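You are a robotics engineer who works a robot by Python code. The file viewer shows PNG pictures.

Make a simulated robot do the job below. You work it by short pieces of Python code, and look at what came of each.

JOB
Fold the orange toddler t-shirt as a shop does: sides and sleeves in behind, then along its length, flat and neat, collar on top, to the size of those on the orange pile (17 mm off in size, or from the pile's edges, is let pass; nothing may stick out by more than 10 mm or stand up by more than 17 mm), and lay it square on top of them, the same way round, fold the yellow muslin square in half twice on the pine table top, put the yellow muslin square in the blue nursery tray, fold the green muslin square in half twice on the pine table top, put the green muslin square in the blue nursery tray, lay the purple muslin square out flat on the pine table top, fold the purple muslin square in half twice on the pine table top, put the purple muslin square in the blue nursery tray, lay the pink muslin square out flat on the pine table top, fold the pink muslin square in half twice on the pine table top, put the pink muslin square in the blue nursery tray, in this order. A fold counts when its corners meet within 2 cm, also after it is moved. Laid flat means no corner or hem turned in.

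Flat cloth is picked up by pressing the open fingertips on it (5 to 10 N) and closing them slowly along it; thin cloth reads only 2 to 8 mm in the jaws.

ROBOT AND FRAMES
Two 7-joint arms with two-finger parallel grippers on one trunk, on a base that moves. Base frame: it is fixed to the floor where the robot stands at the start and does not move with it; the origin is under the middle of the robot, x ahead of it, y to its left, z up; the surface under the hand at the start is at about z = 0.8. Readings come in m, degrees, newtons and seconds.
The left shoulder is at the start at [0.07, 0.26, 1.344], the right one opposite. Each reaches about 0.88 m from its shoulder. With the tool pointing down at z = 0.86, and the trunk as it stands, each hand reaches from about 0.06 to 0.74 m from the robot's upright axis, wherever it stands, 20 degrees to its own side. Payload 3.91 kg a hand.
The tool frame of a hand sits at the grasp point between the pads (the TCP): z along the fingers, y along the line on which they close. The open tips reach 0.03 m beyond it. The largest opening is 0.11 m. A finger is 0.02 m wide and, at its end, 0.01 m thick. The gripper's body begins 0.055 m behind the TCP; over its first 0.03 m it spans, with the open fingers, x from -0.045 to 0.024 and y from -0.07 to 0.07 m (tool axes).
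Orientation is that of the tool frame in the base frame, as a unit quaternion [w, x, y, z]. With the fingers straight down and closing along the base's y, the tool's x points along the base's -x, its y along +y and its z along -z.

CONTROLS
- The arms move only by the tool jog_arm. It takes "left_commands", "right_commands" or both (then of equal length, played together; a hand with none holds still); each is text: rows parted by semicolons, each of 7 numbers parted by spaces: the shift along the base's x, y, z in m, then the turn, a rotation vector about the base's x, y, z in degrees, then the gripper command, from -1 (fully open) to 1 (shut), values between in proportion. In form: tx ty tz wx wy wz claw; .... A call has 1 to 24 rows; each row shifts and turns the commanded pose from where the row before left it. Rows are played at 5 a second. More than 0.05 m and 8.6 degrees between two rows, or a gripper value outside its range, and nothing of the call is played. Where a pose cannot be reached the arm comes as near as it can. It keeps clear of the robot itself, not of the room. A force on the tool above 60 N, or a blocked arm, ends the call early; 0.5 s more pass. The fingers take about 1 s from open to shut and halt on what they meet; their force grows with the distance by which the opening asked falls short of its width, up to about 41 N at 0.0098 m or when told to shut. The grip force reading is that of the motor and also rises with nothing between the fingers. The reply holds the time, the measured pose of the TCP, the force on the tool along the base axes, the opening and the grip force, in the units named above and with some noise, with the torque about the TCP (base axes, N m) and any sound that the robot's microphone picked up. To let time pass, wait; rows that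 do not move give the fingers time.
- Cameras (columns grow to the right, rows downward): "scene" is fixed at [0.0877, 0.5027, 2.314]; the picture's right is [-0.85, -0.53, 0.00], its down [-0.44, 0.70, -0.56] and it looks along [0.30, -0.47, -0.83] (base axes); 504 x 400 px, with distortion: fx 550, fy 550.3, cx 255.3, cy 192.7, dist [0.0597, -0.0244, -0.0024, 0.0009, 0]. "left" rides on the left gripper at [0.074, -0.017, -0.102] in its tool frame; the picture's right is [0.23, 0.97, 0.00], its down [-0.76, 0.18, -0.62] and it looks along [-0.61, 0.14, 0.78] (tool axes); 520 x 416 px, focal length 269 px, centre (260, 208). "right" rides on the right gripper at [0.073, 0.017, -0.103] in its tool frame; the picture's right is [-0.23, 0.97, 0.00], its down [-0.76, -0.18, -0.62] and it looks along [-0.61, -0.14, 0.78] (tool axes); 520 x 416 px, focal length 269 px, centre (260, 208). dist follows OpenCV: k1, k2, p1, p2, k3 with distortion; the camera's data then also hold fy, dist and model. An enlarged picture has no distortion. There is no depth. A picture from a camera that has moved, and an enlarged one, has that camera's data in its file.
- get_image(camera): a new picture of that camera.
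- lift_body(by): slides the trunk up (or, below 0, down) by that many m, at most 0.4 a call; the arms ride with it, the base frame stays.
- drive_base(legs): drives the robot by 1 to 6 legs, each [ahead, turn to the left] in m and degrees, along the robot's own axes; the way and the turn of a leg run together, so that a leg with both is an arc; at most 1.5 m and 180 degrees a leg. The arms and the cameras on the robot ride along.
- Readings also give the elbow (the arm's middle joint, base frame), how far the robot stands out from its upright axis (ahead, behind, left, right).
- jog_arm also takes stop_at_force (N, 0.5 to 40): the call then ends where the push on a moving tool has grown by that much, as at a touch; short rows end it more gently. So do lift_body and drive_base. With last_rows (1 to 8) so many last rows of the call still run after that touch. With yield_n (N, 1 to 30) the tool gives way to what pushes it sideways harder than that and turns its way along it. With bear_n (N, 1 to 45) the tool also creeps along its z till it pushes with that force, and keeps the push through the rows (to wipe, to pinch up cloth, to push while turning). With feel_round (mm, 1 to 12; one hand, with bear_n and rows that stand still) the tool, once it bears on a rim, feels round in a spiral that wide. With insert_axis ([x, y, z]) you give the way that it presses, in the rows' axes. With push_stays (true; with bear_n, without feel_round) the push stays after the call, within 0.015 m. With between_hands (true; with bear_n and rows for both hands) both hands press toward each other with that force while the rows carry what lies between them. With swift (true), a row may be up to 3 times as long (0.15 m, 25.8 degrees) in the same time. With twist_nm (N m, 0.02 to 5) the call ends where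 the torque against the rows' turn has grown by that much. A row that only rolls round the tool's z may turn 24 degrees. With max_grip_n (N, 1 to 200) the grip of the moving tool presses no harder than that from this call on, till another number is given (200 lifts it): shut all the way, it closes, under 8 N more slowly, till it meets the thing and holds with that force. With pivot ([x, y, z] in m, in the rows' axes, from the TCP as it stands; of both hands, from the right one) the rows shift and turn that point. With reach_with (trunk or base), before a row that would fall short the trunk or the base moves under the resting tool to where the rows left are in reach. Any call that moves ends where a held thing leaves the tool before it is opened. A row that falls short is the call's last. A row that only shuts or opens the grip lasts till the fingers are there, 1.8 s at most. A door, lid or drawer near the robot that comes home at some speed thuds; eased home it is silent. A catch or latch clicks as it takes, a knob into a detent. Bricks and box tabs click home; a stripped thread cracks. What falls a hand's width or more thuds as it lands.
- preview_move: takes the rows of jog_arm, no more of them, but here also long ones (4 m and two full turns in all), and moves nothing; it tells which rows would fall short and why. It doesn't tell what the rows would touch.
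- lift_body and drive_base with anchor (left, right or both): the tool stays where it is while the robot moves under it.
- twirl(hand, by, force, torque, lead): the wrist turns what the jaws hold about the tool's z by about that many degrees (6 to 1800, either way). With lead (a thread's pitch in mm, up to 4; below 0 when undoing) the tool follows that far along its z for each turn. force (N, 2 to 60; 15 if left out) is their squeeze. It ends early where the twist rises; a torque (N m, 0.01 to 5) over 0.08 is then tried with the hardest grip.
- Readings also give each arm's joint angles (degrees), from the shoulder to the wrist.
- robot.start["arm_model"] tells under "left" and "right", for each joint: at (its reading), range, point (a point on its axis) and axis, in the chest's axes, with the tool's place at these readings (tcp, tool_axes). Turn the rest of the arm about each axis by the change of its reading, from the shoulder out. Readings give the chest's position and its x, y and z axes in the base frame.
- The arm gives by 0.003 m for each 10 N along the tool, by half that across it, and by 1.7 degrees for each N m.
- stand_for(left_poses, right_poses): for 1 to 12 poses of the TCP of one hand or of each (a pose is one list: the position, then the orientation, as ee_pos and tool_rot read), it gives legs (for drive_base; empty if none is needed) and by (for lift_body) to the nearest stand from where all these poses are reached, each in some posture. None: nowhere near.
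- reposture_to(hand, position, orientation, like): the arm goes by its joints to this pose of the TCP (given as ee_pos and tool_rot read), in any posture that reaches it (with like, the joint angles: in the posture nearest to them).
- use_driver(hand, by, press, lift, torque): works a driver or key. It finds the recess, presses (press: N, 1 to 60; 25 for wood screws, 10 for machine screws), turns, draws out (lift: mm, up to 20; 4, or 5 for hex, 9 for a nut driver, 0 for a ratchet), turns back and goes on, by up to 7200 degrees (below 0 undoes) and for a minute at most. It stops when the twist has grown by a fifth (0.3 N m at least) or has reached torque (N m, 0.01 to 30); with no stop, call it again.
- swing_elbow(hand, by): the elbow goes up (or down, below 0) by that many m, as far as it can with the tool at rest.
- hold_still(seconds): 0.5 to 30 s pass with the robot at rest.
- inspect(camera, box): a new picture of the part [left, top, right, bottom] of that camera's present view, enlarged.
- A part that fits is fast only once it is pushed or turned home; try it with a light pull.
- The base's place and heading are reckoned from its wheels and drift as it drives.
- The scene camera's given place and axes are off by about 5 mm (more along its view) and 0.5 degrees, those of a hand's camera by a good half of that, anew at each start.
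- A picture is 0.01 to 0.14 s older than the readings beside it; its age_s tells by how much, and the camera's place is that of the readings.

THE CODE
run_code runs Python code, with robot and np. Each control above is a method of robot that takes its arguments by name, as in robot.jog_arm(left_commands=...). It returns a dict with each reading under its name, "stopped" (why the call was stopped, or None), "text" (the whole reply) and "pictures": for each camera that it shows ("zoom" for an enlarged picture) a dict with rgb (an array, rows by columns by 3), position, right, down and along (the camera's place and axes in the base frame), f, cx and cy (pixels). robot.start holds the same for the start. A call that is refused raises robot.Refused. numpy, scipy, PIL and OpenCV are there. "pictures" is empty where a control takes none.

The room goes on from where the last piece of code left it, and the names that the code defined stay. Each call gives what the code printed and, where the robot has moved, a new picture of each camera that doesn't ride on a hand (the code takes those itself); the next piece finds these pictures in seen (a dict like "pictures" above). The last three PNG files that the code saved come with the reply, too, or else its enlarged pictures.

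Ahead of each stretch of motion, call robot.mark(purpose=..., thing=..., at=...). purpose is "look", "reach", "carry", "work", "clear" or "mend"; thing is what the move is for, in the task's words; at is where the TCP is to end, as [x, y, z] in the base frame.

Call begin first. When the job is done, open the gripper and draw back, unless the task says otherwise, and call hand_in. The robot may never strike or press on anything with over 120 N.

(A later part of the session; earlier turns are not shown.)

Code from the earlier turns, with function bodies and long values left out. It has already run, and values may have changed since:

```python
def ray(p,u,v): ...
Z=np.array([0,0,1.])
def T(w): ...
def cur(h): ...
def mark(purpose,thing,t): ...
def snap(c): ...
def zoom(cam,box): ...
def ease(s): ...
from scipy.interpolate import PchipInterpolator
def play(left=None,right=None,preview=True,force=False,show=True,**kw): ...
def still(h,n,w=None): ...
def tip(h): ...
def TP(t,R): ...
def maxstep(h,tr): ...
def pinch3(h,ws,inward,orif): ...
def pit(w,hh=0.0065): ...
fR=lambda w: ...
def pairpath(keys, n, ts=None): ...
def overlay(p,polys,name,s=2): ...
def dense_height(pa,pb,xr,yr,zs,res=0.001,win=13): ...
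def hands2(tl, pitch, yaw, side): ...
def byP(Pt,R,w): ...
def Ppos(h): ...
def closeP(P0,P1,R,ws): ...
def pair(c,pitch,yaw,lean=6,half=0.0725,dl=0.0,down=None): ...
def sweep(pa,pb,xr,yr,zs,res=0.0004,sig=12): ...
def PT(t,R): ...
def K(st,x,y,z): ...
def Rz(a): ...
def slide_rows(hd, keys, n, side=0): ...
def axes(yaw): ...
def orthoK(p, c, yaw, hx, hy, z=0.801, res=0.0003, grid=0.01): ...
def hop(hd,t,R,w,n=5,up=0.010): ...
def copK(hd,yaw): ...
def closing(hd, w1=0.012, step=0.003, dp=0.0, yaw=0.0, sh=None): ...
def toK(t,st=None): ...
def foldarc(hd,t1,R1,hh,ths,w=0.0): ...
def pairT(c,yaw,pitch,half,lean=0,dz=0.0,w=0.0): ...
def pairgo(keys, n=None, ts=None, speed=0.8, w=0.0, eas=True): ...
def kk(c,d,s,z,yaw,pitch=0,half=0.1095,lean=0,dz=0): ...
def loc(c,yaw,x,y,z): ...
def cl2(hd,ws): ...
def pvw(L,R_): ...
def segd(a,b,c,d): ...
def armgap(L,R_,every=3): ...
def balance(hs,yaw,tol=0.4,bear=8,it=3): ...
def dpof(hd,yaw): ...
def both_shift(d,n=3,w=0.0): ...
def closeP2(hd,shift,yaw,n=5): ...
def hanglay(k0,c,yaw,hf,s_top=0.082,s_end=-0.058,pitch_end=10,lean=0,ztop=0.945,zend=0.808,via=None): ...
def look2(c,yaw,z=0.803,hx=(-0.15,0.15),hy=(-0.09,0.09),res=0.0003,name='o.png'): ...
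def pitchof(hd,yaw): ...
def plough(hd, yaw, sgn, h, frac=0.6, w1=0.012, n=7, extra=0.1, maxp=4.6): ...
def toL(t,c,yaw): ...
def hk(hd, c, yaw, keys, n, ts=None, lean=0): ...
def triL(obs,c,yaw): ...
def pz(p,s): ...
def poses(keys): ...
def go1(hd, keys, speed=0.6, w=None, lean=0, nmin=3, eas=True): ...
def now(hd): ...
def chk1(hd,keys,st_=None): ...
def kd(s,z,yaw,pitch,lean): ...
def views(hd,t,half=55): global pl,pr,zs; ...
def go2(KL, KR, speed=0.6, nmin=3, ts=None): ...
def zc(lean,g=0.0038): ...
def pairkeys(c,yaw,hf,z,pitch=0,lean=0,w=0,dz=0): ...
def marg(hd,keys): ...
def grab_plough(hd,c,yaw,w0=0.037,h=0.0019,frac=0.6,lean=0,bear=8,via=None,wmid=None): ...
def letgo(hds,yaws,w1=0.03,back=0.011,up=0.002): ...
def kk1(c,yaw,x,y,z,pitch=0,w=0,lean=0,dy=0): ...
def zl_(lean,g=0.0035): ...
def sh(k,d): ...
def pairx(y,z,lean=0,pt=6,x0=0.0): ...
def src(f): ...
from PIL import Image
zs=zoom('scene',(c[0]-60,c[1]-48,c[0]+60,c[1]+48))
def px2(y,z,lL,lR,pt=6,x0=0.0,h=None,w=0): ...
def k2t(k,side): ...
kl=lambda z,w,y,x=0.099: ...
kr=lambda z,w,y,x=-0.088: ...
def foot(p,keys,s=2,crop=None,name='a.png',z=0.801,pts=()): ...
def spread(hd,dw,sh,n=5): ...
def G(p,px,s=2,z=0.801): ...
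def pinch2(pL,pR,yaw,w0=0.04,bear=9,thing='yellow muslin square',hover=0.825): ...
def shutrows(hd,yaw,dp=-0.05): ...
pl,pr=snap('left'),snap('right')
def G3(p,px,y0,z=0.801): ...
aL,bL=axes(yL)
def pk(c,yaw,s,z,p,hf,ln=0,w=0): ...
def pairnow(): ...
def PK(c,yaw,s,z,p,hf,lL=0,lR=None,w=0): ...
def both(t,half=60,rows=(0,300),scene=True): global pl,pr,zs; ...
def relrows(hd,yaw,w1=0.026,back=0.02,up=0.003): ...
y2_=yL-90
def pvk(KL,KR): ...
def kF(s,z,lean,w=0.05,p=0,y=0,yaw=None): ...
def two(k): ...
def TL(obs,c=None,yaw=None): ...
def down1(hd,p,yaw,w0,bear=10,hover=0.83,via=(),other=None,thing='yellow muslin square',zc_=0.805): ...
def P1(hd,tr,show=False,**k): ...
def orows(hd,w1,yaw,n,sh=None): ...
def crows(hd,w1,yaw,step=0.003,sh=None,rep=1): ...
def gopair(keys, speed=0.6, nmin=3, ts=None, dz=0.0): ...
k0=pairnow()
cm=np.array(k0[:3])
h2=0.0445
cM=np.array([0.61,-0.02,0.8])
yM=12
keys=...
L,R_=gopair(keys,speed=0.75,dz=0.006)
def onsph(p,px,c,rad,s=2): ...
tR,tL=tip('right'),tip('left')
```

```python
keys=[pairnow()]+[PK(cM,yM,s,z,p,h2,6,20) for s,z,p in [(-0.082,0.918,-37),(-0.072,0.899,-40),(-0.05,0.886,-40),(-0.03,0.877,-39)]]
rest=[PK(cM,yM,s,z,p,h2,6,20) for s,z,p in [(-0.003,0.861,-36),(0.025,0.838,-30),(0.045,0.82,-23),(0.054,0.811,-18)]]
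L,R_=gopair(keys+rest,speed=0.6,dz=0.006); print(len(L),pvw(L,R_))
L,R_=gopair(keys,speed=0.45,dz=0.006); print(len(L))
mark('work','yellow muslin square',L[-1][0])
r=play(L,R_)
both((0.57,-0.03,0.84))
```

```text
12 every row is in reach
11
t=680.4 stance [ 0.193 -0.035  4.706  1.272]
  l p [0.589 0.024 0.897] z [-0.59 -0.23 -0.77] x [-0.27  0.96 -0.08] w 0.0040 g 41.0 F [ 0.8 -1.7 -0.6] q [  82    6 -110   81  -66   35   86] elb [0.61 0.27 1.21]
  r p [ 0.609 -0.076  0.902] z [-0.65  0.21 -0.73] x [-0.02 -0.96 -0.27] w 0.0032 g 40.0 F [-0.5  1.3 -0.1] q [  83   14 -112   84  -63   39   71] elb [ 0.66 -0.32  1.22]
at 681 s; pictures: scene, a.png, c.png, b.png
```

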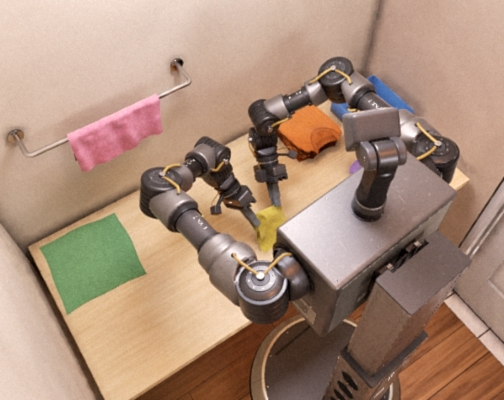

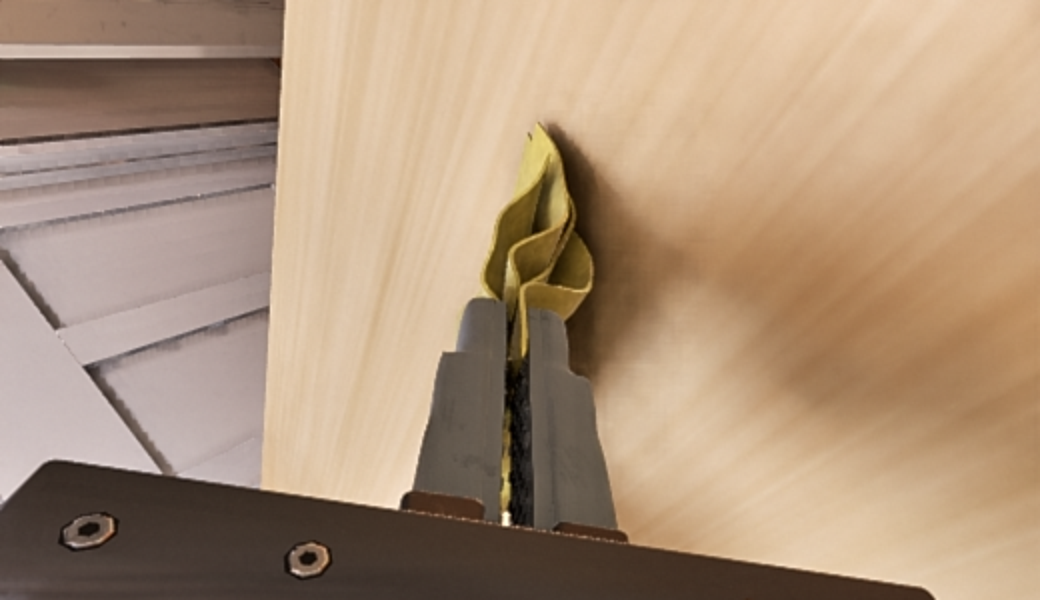

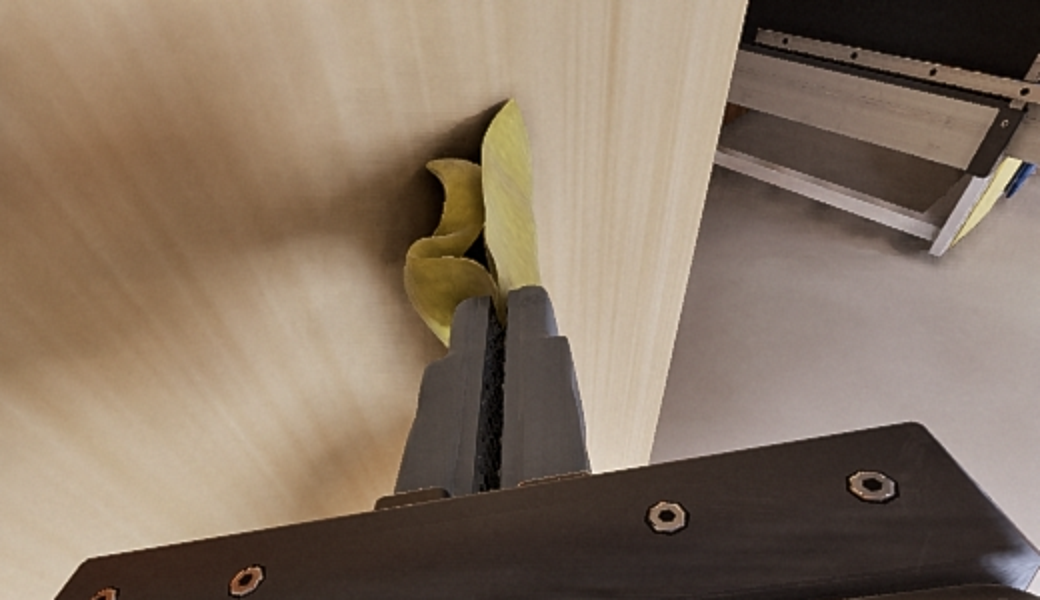

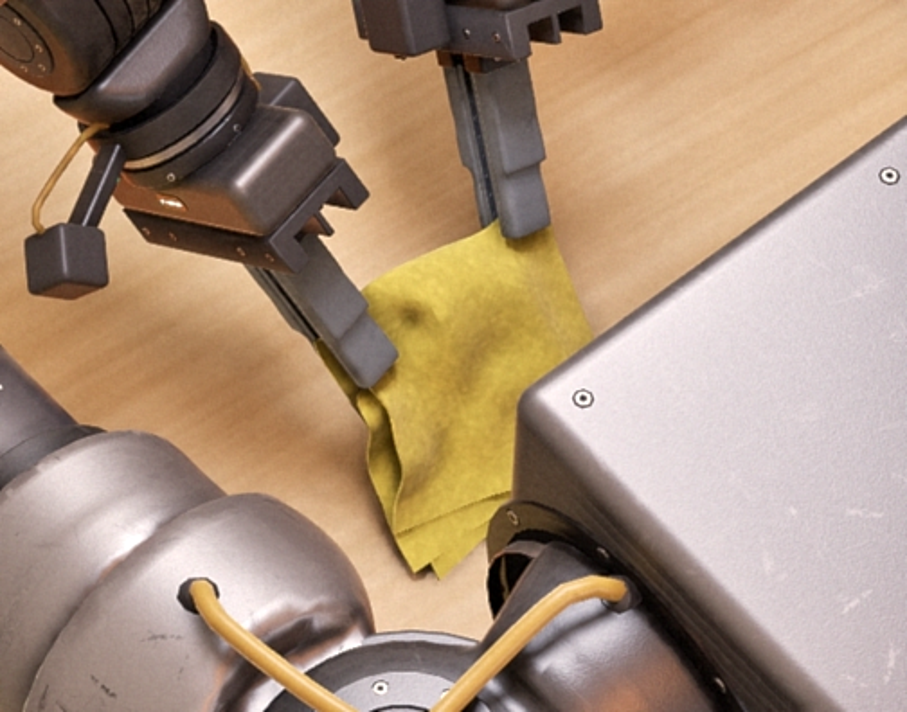

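```python
keys=[pairnow()]+[PK(cM,yM,s,z,p,h2,6,20) for s,z,p in [(-0.034,0.897,-40),(-0.06,0.915,-42),(-0.08,0.915,-44)]]
L,R_=gopair(keys,speed=0.45,dz=0.006); print(len(L),pvw(L,R_))
mark('mend','yellow muslin square',L[-1][0])
r=play(L,R_)
both((0.55,-0.03,0.86))
```

```text
4 every row is in reach
t=681.8 stance [ 0.193 -0.034  4.706  1.27 ]
  l p [0.542 0.014 0.934] z [-0.65 -0.24 -0.72] x [-0.28  0.96 -0.07] w 0.0040 g 41.0 F [ 1.  -1.7 -0.7] q [  83    9 -105   93  -66   35   96] elb [0.61 0.29 1.21]
  r p [ 0.562 -0.086  0.939] z [-0.71  0.2  -0.68] x [-0.04 -0.97 -0.24] w 0.0032 g 40.9 F [-0.2  1.7  0. ] q [  84   18 -108   96  -64   39   80] elb [ 0.66 -0.35  1.22]
at 682 s; pictures: scene, a.png, c.png, b.png
```

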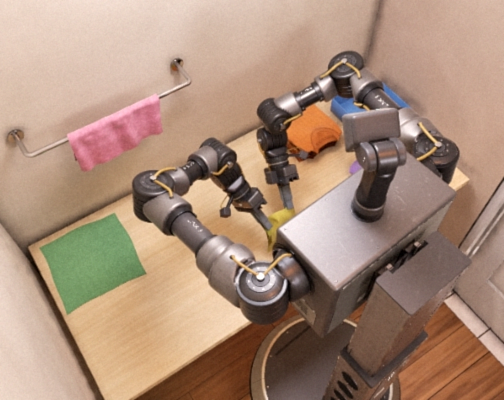

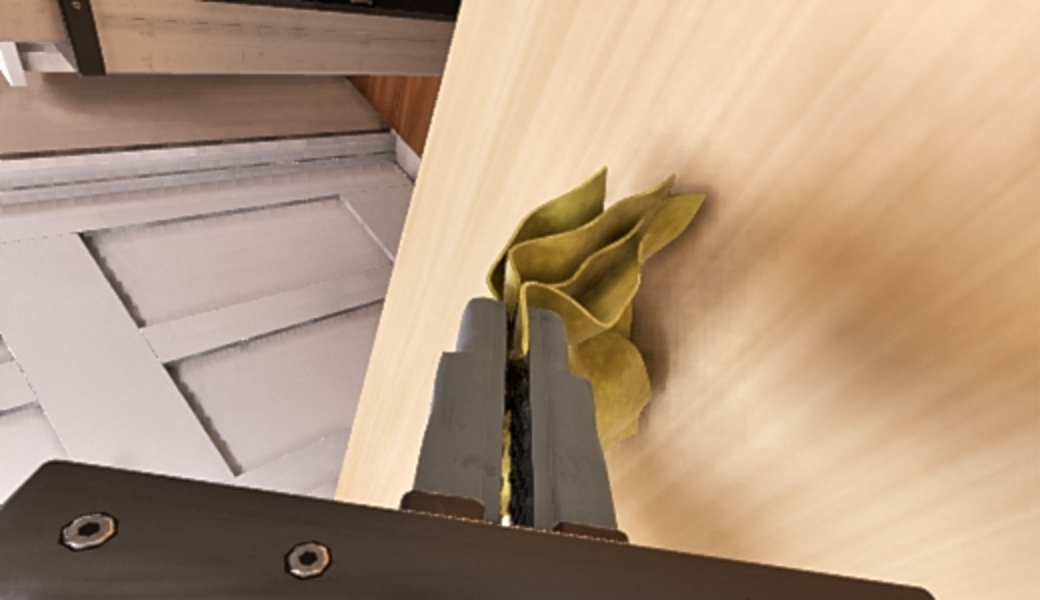

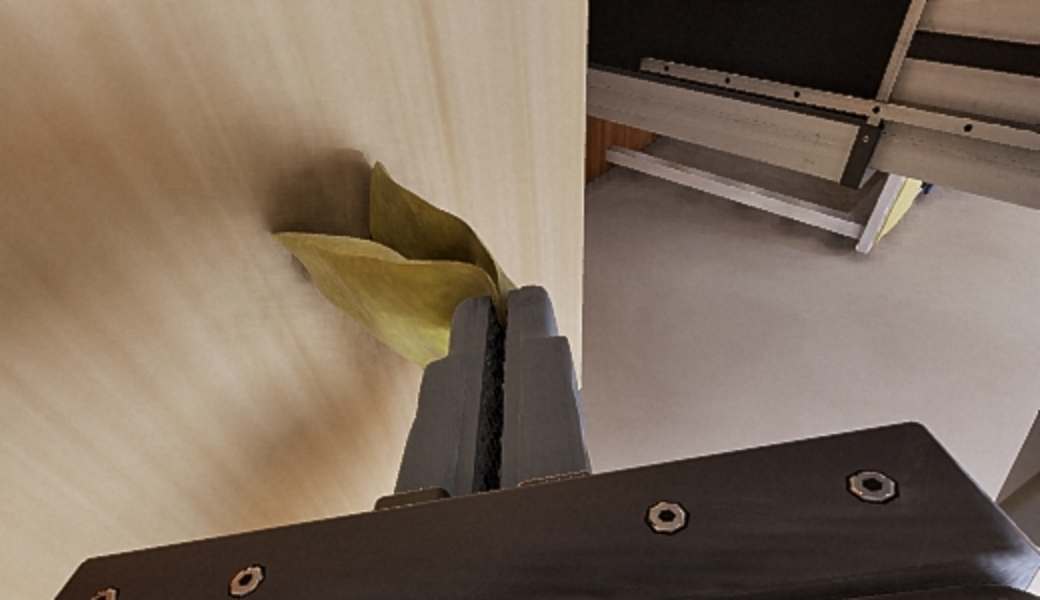

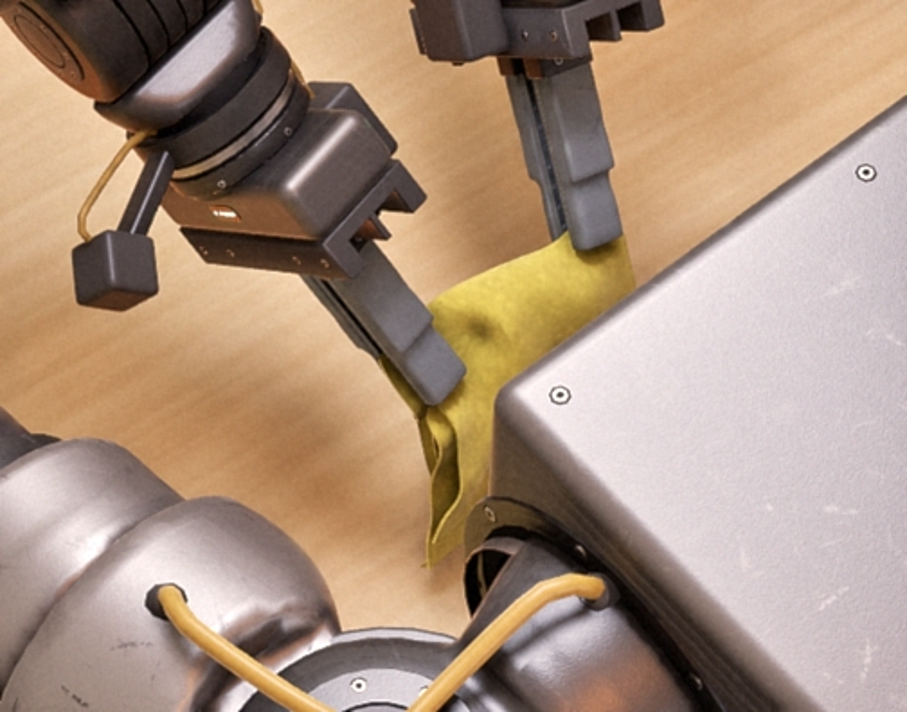

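```python
tR,tL=tip('right'),tip('left')
for n,p,px,t,rad in (('lead sp',pr,(275,234),tR,0.095),('trail sp',pr,(378,162),tR,0.094)):
    X=onsph(p,px,t,rad); print(n,(toL(X,t,yM)-[0,0,t[2]])*1000,X[2].round(3))
h2=0.0425
keys=[pairnow(),PK(cM,yM,-0.08,0.915,-44,h2,5,20)]
L,R_=gopair(keys,speed=0.45,dz=0.006,nmin=2); print(len(L),pvw(L,R_))
r=play(L,R_)
both((0.55,-0.03,0.86),scene=False)
```

```text
lead sp [ 16.4    -6.9   -93.347] 0.825
trail sp [-28.5    -5.9   -89.347] 0.829
2 every row is in reach
t=684.6 stance [ 0.193 -0.035  4.706  1.27 ]
  l p [0.543 0.012 0.933] z [-0.66 -0.23 -0.71] x [-0.27  0.96 -0.06] w 0.0040 g 41.1 F [ 1.  -0.5 -0.6] q [  83    8 -106   92  -66   36   95] elb [0.61 0.28 1.21]
  r p [ 0.562 -0.084  0.938] z [-0.71  0.2  -0.67] x [-0.04 -0.97 -0.25] w 0.0032 g 41.4 F [-0.2  0.5 -0.7] q [  84   18 -108   96  -64   39   80] elb [ 0.66 -0.35  1.22]
at 685 s; pictures: scene, a.png, c.png
```

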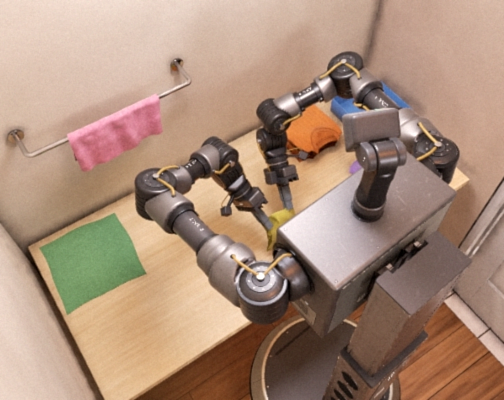

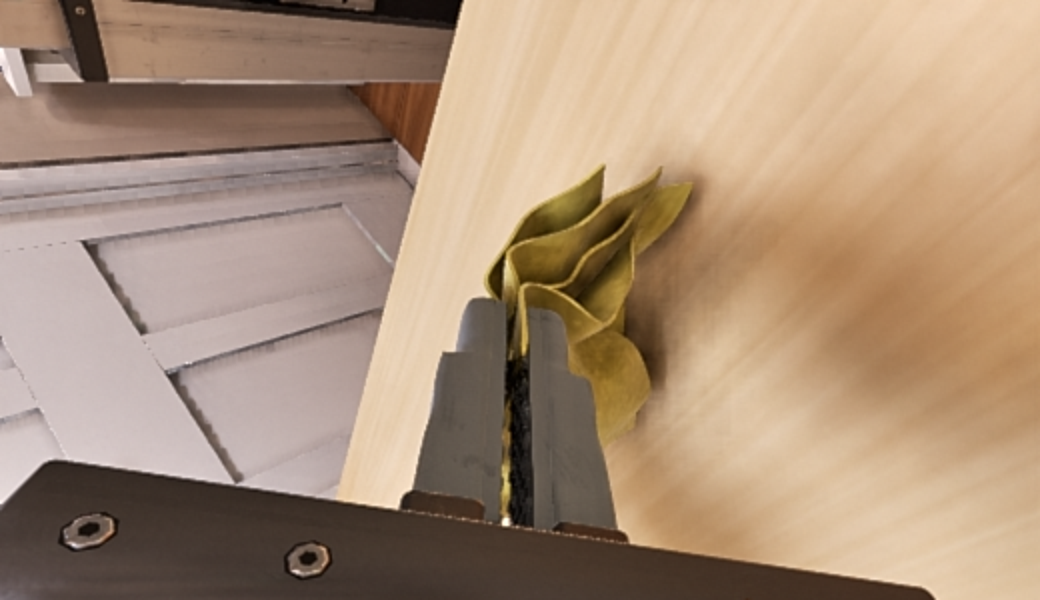

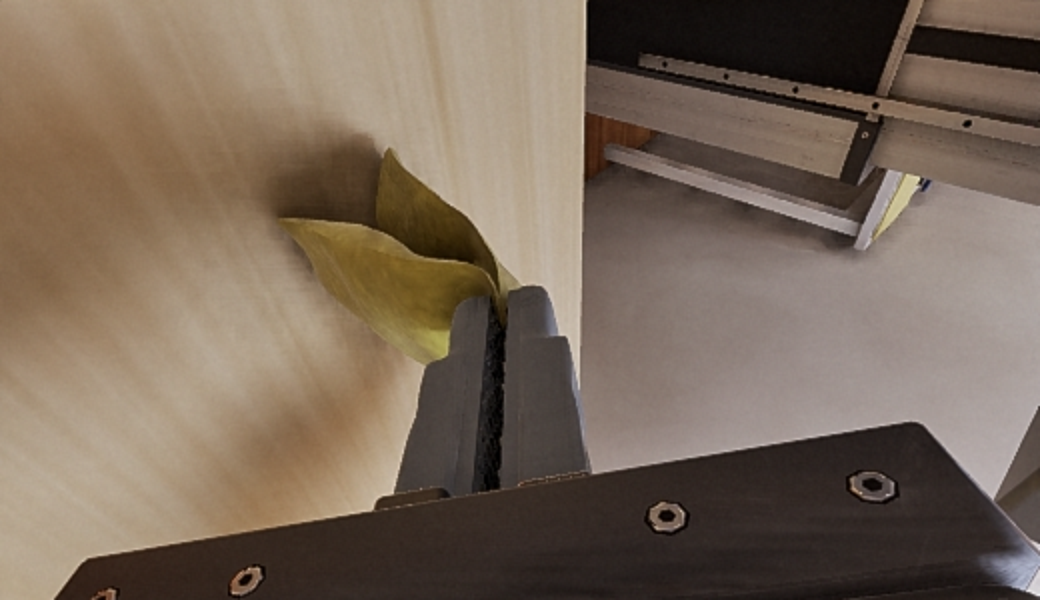

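```python
keys=[pairnow()]+[PK(cM,yM,s,z,p,h2,5,20) for s,z,p in [(-0.088,0.900,-44),(-0.08,0.890,-44),(-0.055,0.8885,-44),(-0.03,0.887,-44),(0.0,0.875,-43)]]
rest=[PK(cM,yM,s,z,p,h2,6,20) for s,z,p in [(0.028,0.855,-38),(0.052,0.833,-30),(0.07,0.812,-20)]]
L,R_=gopair(keys+rest,speed=0.6,dz=0.006); print(len(L),pvw(L,R_))
L,R_=gopair(keys,speed=0.3,dz=0.006); print(len(L))
mark('work','yellow muslin square',L[-1][0])
r=play(L,R_)
both((0.58,-0.03,0.84))
```

```text
13 every row is in reach
11
t=688.1 stance [ 0.193 -0.035  4.706  1.27 ]
  l p [0.621 0.029 0.894] z [-0.65 -0.23 -0.73] x [-0.26  0.96 -0.07] w 0.0040 g 41.2 F [ 0.8 -0.5 -0.7] q [  84    0 -118   66  -68   48   76] elb [0.62 0.23 1.22]
  r p [ 0.639 -0.067  0.899] z [-0.7   0.2  -0.69] x [-0.03 -0.97 -0.25] w 0.0032 g 40.9 F [-0.6  0.4 -0.4] q [  84    6 -118   68  -66   51   63] elb [ 0.66 -0.27  1.22]
at 688 s; pictures: scene, a.png, c.png, b.png
```

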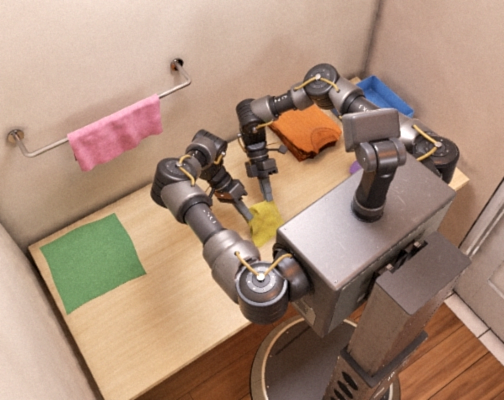

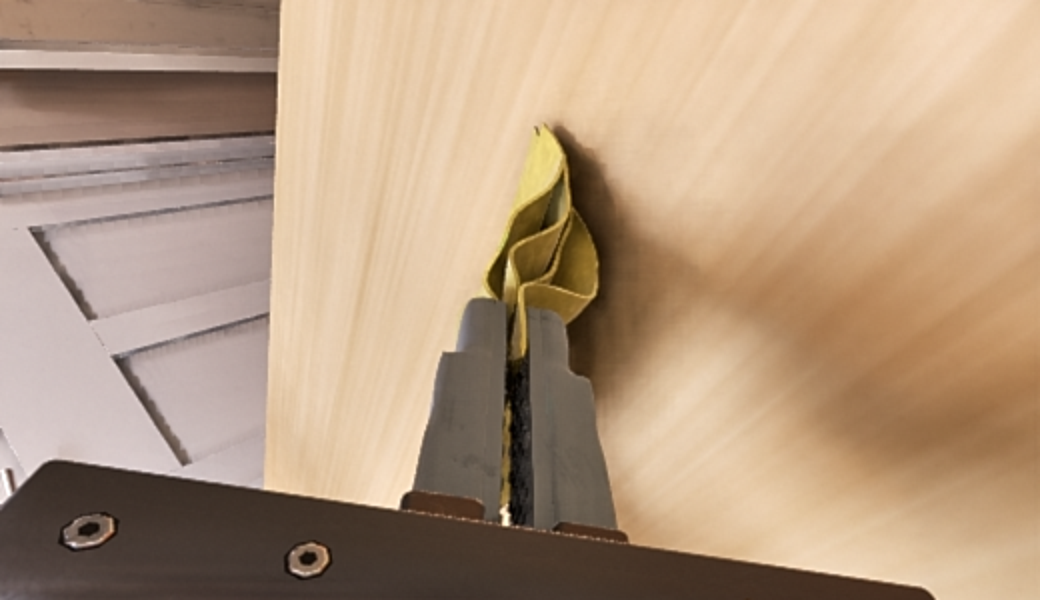

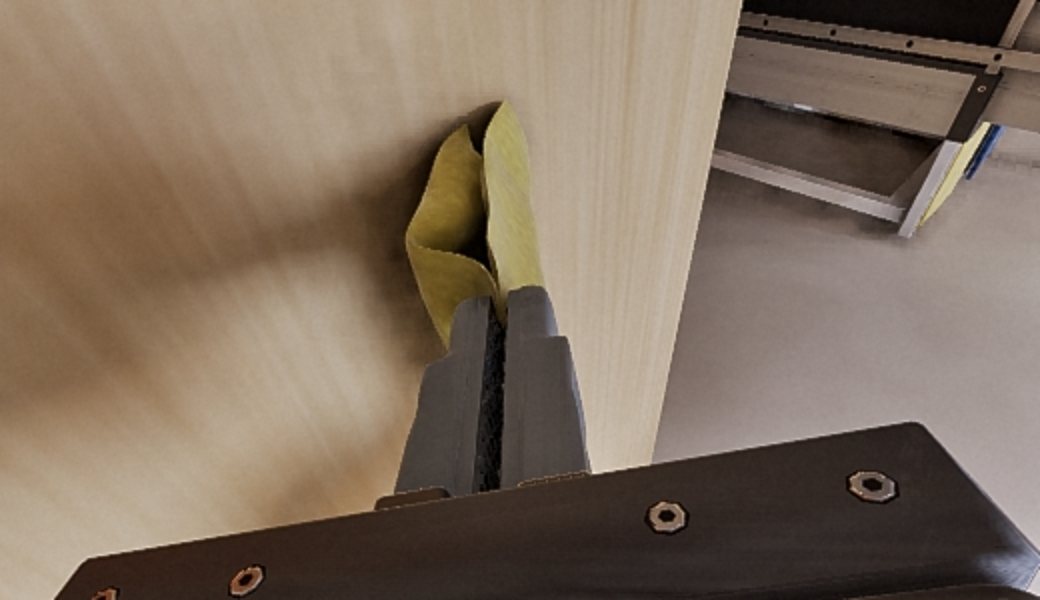

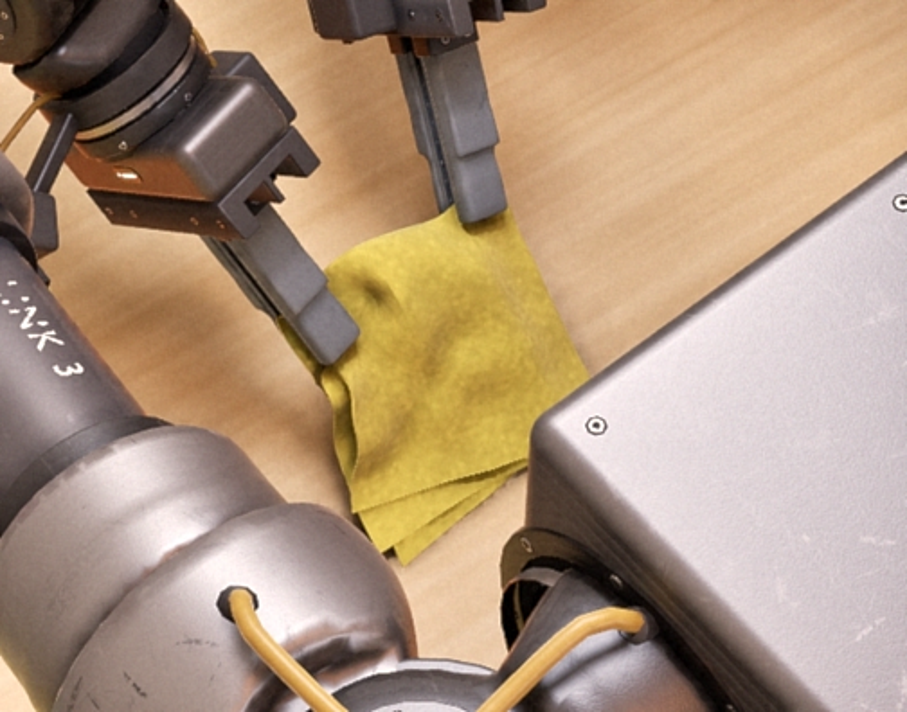

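```python
keys=[pairnow()]+[PK(cM,yM,s,z,p,h2,l,26-l) for s,z,p,l in [(0.03,0.856,-37,6),(0.056,0.836,-31,7),(0.076,0.82,-25,8),(0.088,0.812,-22,8)]]
L,R_=gopair(keys,speed=0.3,dz=0.004); print(len(L),pvw(L,R_))
mark('work','yellow muslin square',L[-1][0])
r=play(L,R_)
both((0.64,-0.02,0.81),half=45)
```

```text
13 every row is in reach
t=691.2 stance [ 0.193 -0.035  4.706  1.27 ]
  l p [0.696 0.046 0.839] z [-0.34 -0.22 -0.92] x [-0.25  0.96 -0.13] w 0.0040 g 41.2 F [-0.3 -1.   3.6] q [  82    0 -121   62  -58   30   75] elb [0.61 0.24 1.2 ]
  r p [ 0.717 -0.05   0.841] z [-0.41  0.23 -0.88] x [ 0.08 -0.95 -0.29] w 0.0034 g 41.2 F [0.3 0.6 2. ] q [  82    3 -121   58  -56   37   57] elb [ 0.65 -0.25  1.2 ]
at 691 s; pictures: scene, a.png, c.png, b.png
```

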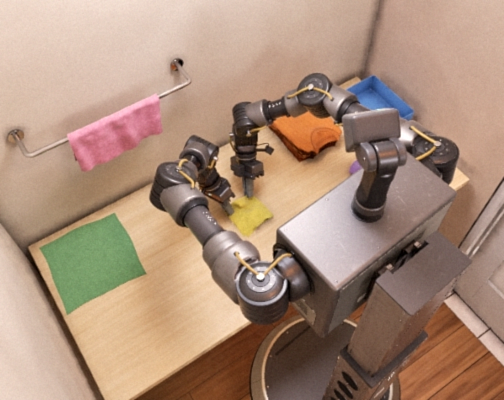

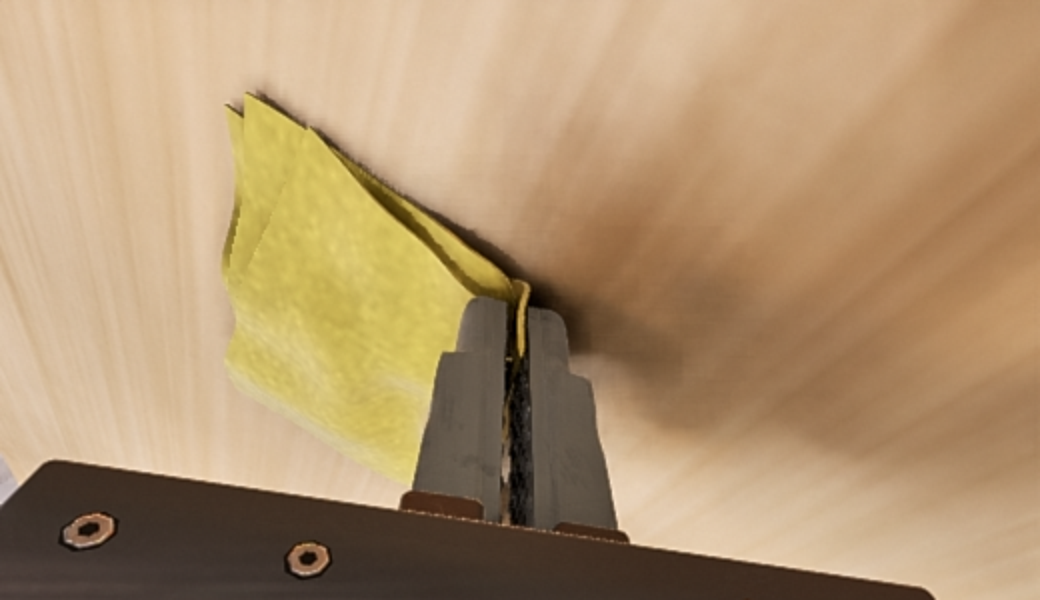

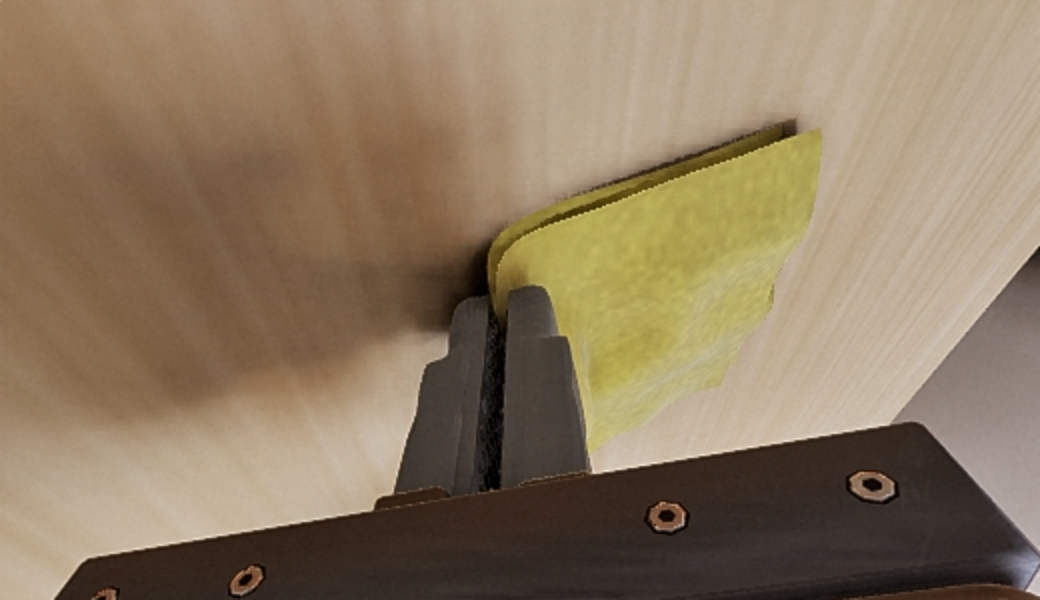

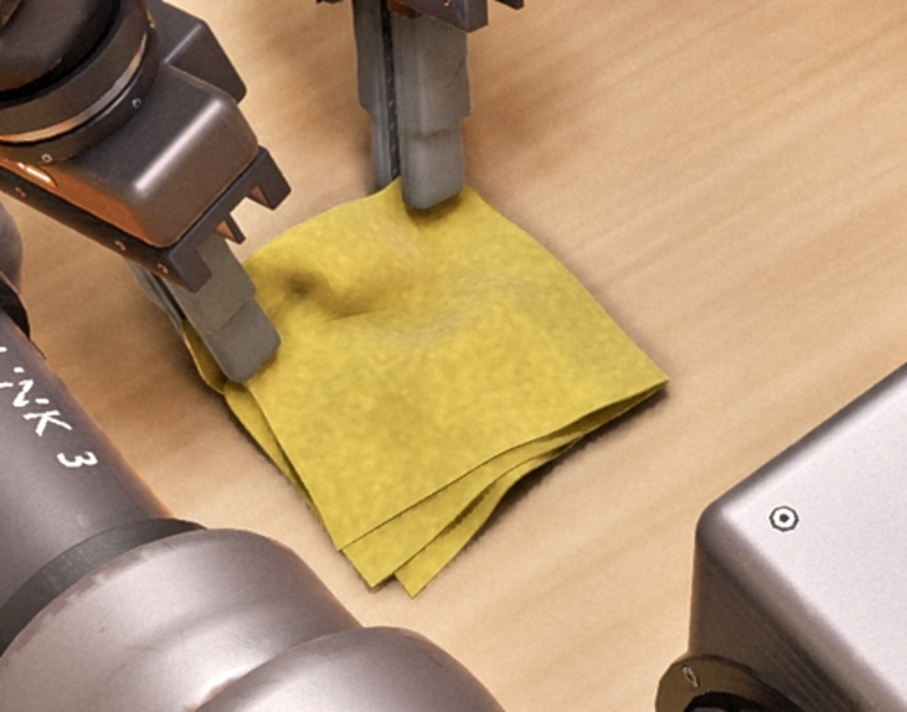

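```python
pts={}
for n,px,pxs,z in (('top outer',(310,126),(340,550),0.805),('top inner',(246,93),(372,587),0.804),('third',(226,103),(413,596),0.802)):
    print(n,toL(G(pl,px,2,z),cM,yM)*1000, TL([(pl,px,2),(zs,pxs,1.8)],cM,yM))
print(toL(G(pr,(821,129),2,0.806),cM,yM)*1000,toL(G(pr,(783,123),2,0.802),cM,yM)*1000)
zl=zoom('left',(100,35,200,115)); Image.fromarray(zl['rgb']).resize((1040,832),Image.BICUBIC).save('a.png')
```

```text
top outer [ 19.4  74.7 805. ] (array([ 13.4,  68.5, 798.6]), [0.0026, 0.0026])
top inner [ -1.4  75.5 804. ] (array([ -4.5,  71.8, 801.5]), [0.0022, 0.0022])
third [-10.9  69.5 802. ] (array([-15.3,  64.6, 798.7]), [0.0028, 0.0028])
[-21.9 -44.9 806. ] [-10.8 -50.  802. ]
at 691 s; pictures: a.png
```

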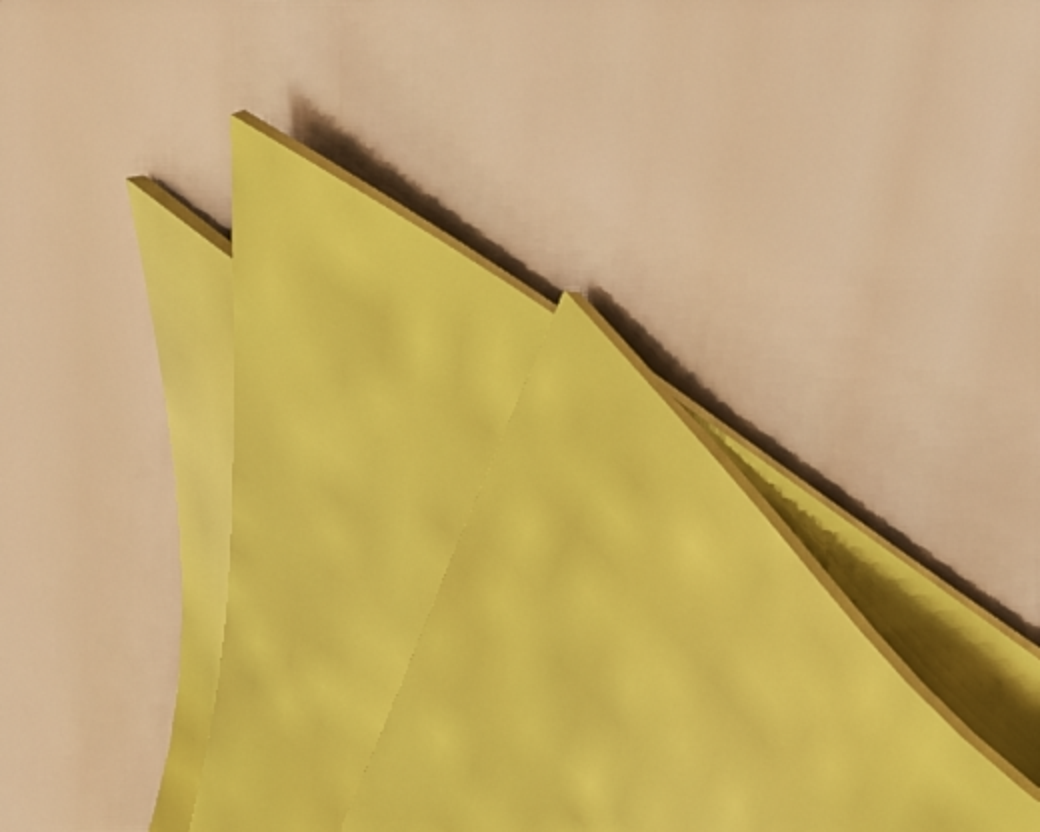

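```python
def relrows(hd,yaw,w1=0.026,back=0.02,up=0.003):
    k=now(hd); R=cur(hd)[1]; t=tip(hd); sg=1 if k[4]>=0 else -1; a=axes(yaw)[0]*sg; p=np.radians(abs(k[4])); e=a*np.cos(p)+Z*np.sin(p)
    return [(TP(t+e*(w-0.003)/2-a*b_+Z*u_,R),R,w) for w,b_,u_ in ((w1*0.5,back*0.1,0.001),(w1,back*0.35,0.0015),(w1,back*0.7,up*0.6),(w1,back,up))]
L,R_=relrows('left',yM,0.022,0.014,0.006),relrows('right',yM,0.022,0.014,0.006)
aM,bM=axes(yM)
for tr in (L,R_):
    p,R,w=tr[-1]; tr+=[(p+aM*0.002+Z*0.014,R,w),(p+aM*0.0+Z*0.03,R,w),(p-aM*0.008+Z*0.04,R,w)]
print(pvw(L,R_))
mark('clear','yellow muslin square',L[-1][0])
r=play(L,R_)
both((0.65,-0.02,0.81),half=40)
```

```text
every row is in reach
t=693.1 stance [ 0.193 -0.035  4.706  1.27 ]
  l p [0.694 0.046 0.887] z [-0.34 -0.21 -0.92] x [-0.26  0.96 -0.13] w 0.0220 g 0.0 F [ 0.9 -0.6 -0.4] q [  87    3 -117   70  -61   30   78] elb [0.62 0.25 1.24]
  r p [ 0.714 -0.051  0.89 ] z [-0.41  0.23 -0.88] x [ 0.08 -0.95 -0.29] w 0.0224 g 0.0 F [-0.3  0.4 -0.6] q [  87    6 -118   67  -58   36   62] elb [ 0.66 -0.27  1.24]
at 693 s; pictures: scene, a.png, c.png, b.png
```

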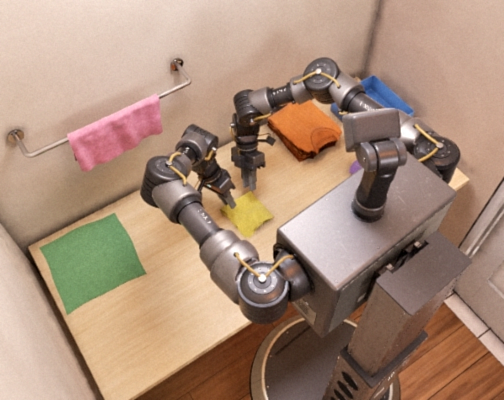

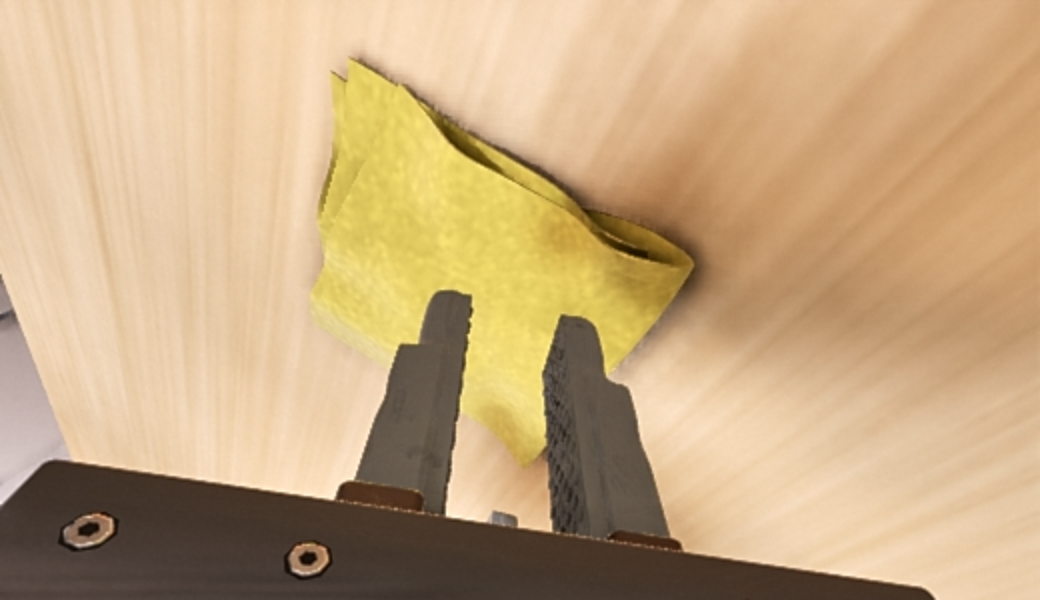

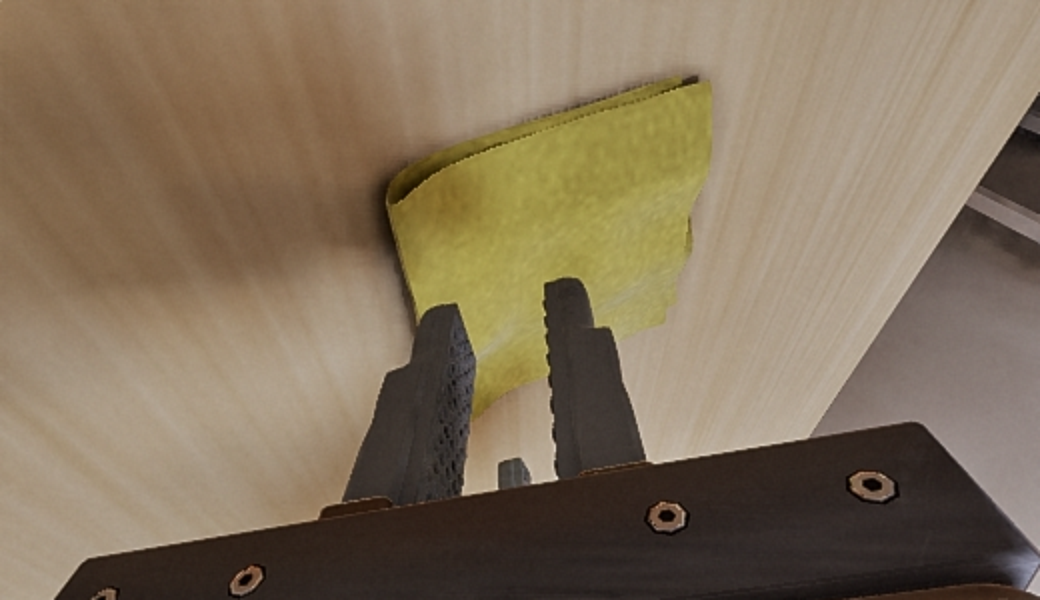

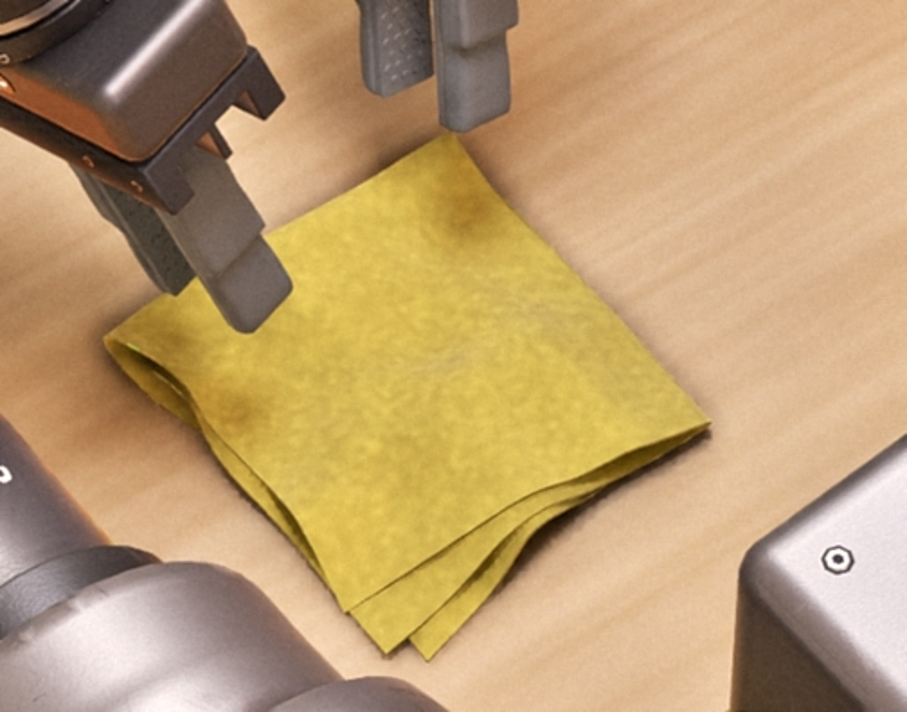

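```python
for n,p,px,z in (('top outer',pl,(399,84),0.805),('top inner',pl,(350,58),0.804),('third',pl,(330,71),0.802),('third cross',pl,(346,79),0.802),('third edge',pl,(333,150),0.803),('inner edge',pl,(340,150),0.804),('outer edge',pl,(365,158),0.806),('outer loop',pl,(694,265),0.806),('inner loop',pl,(648,256),0.806),('C',pr,(392,205),0.81),('sp top',pr,(711,82),0.805),('sp bot',pr,(682,76),0.802)):
    print(n,toL(G(p,px,2,z),cM,yM)*1000)
print(TL([(pl,(694,265),2),(zs,(105,340),1.8)],cM,yM),TL([(pl,(525,467),2),(pr,(392,205),2)],cM,yM))
zl=zoom('left',(150,15,360,150)); Image.fromarray(zl['rgb']).resize((1400,int(1400*zl['rgb'].shape[0]/zl['rgb'].shape[1])),Image.BICUBIC).save('a.png')
```

```text
top outer [ 11.8  75.3 805. ]
top inner [ -7.4  76.6 804. ]
third [-16.8  69.6 802. ]
third cross [-10.5  69.2 802. ]
third edge [-15.6  44.  803. ]
inner edge [-11.8  45.7 804. ]
outer edge [  0.3  47.8 806. ]
outer loop [121.1  59.2 806. ]
inner loop [106.8  56.  806. ]
C [ 96.3 -57.9 810. ]
sp top [-24.5 -43.3 805. ]
sp bot [-14.5 -48.4 802. ]
(array([121.5,  55.1, 801.7]), [0.002, 0.002]) (array([ 95.6, -59.1, 812.2]), [0.0009, 0.0009])
at 693 s; pictures: a.png
```

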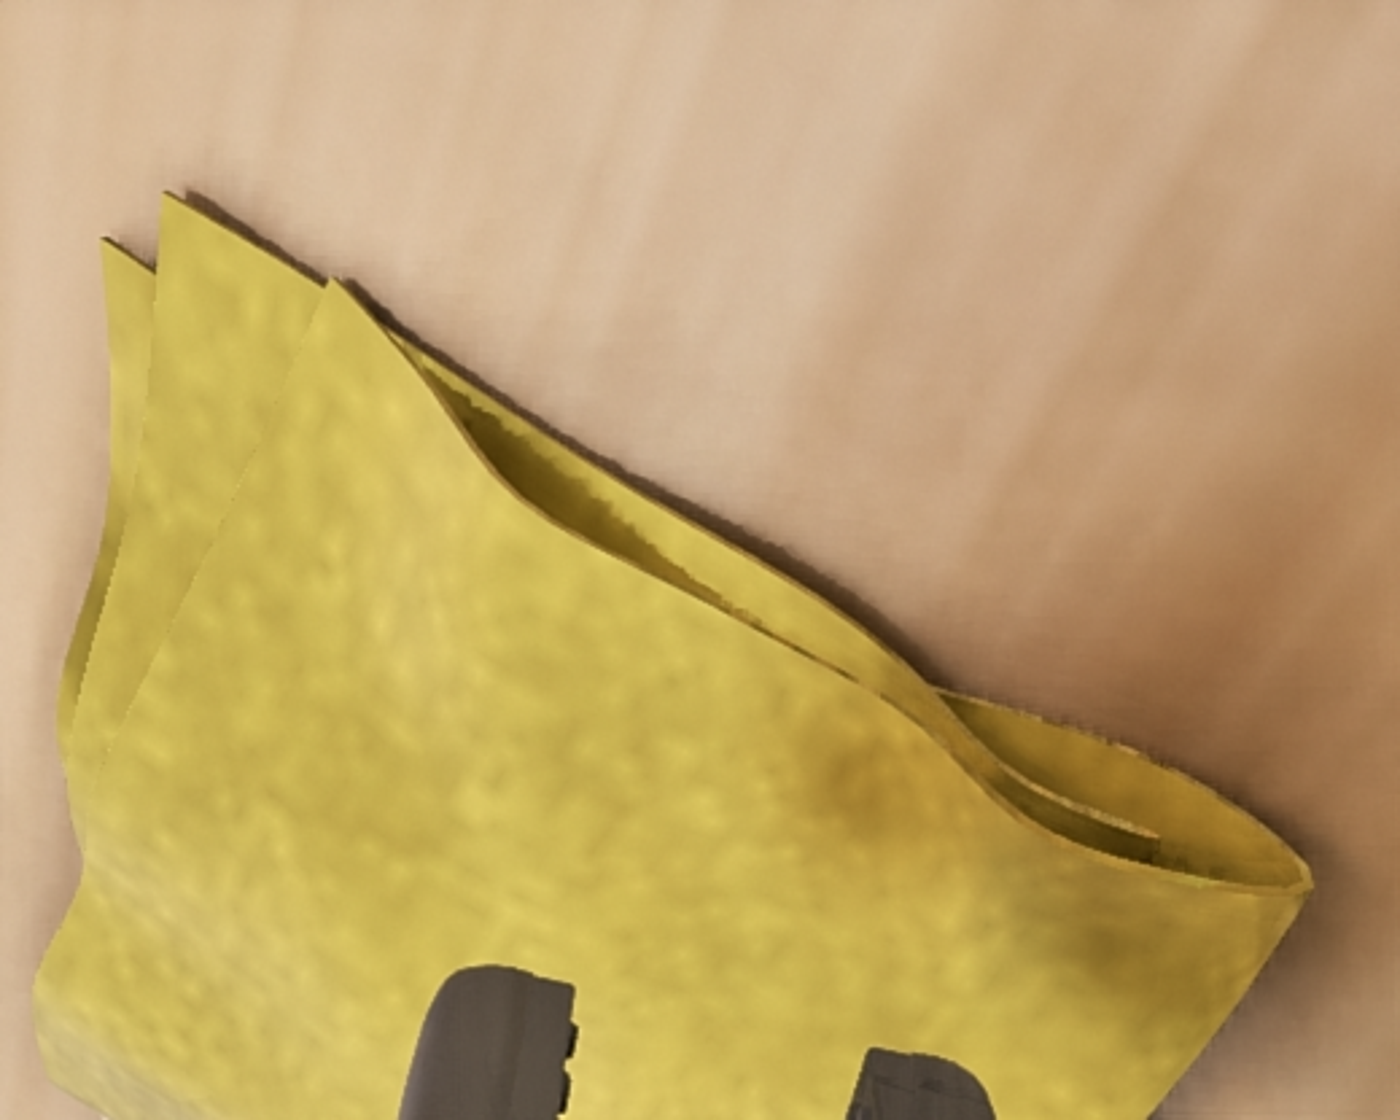

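```python
pm=loc(cM,yM,0.036,0.055,0.8)
kR=lambda x,y,z,p,w,l: (*loc(cM,yM,x,y,z),yM,p,w,l)
oth=[kR(0.07,-0.085,0.875,-10,0.03,16),kR(0.06,-0.10,0.875,0,0.034,16)]
mark('mend','yellow muslin square',pm+Z*0.034)
keysL=[now('left'),(pm[0],pm[1],0.83,yM,0,0.034,0),(pm[0],pm[1],0.8075,yM,0,0.034,0)]
L,R_=go2(keysL,[now('right')]+oth,speed=0.6); print(pvw(L,R_))
play(L,R_,show=False)
P1('left',still('left',3),bear_n=6); balance(['left'],yM,bear=6,it=2); print(np.round(now('left'),4))
pl0=snap('left')
r=P1('left',crows('left',0.013,yM,sh=-aM*0.0105),bear_n=6,show=True)
both((0.65,-0.02,0.81),half=40)
Image.fromarray(pl0['rgb'][:300]).resize((1040,600),Image.BICUBIC).save('c.png')
```

```text
every row is in reach
left cop -0.0215 dp -0.54
left cop -0.0127 dp -0.16
{'left': (array([-0.011,  0.005]), 6.2)}
[ 0.634  0.041  0.804 11.982 -0.573  0.034 -0.021]
t=700.5 stance [ 0.193 -0.035  4.706  1.271]
  l p [0.626 0.038 0.834] z [-0.01 -0.   -1.  ] x [-0.21  0.98  0.  ] w 0.0108 g 1.1 F [2.3 0.4 5.2] q [  84    1 -119   94  -61   -8  100] elb [0.62 0.24 1.22]
  r p [ 0.692 -0.113  0.903] z [-0.06  0.27 -0.96] x [ 0.2  -0.94 -0.27] w 0.0344 g 0.1 F [-0.3 -0.1 -0.4] q [  90   24 -115  102  -51    1   68] elb [ 0.65 -0.39  1.26]
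at 700 s; pictures: scene, a.png, b.png, c.png
```

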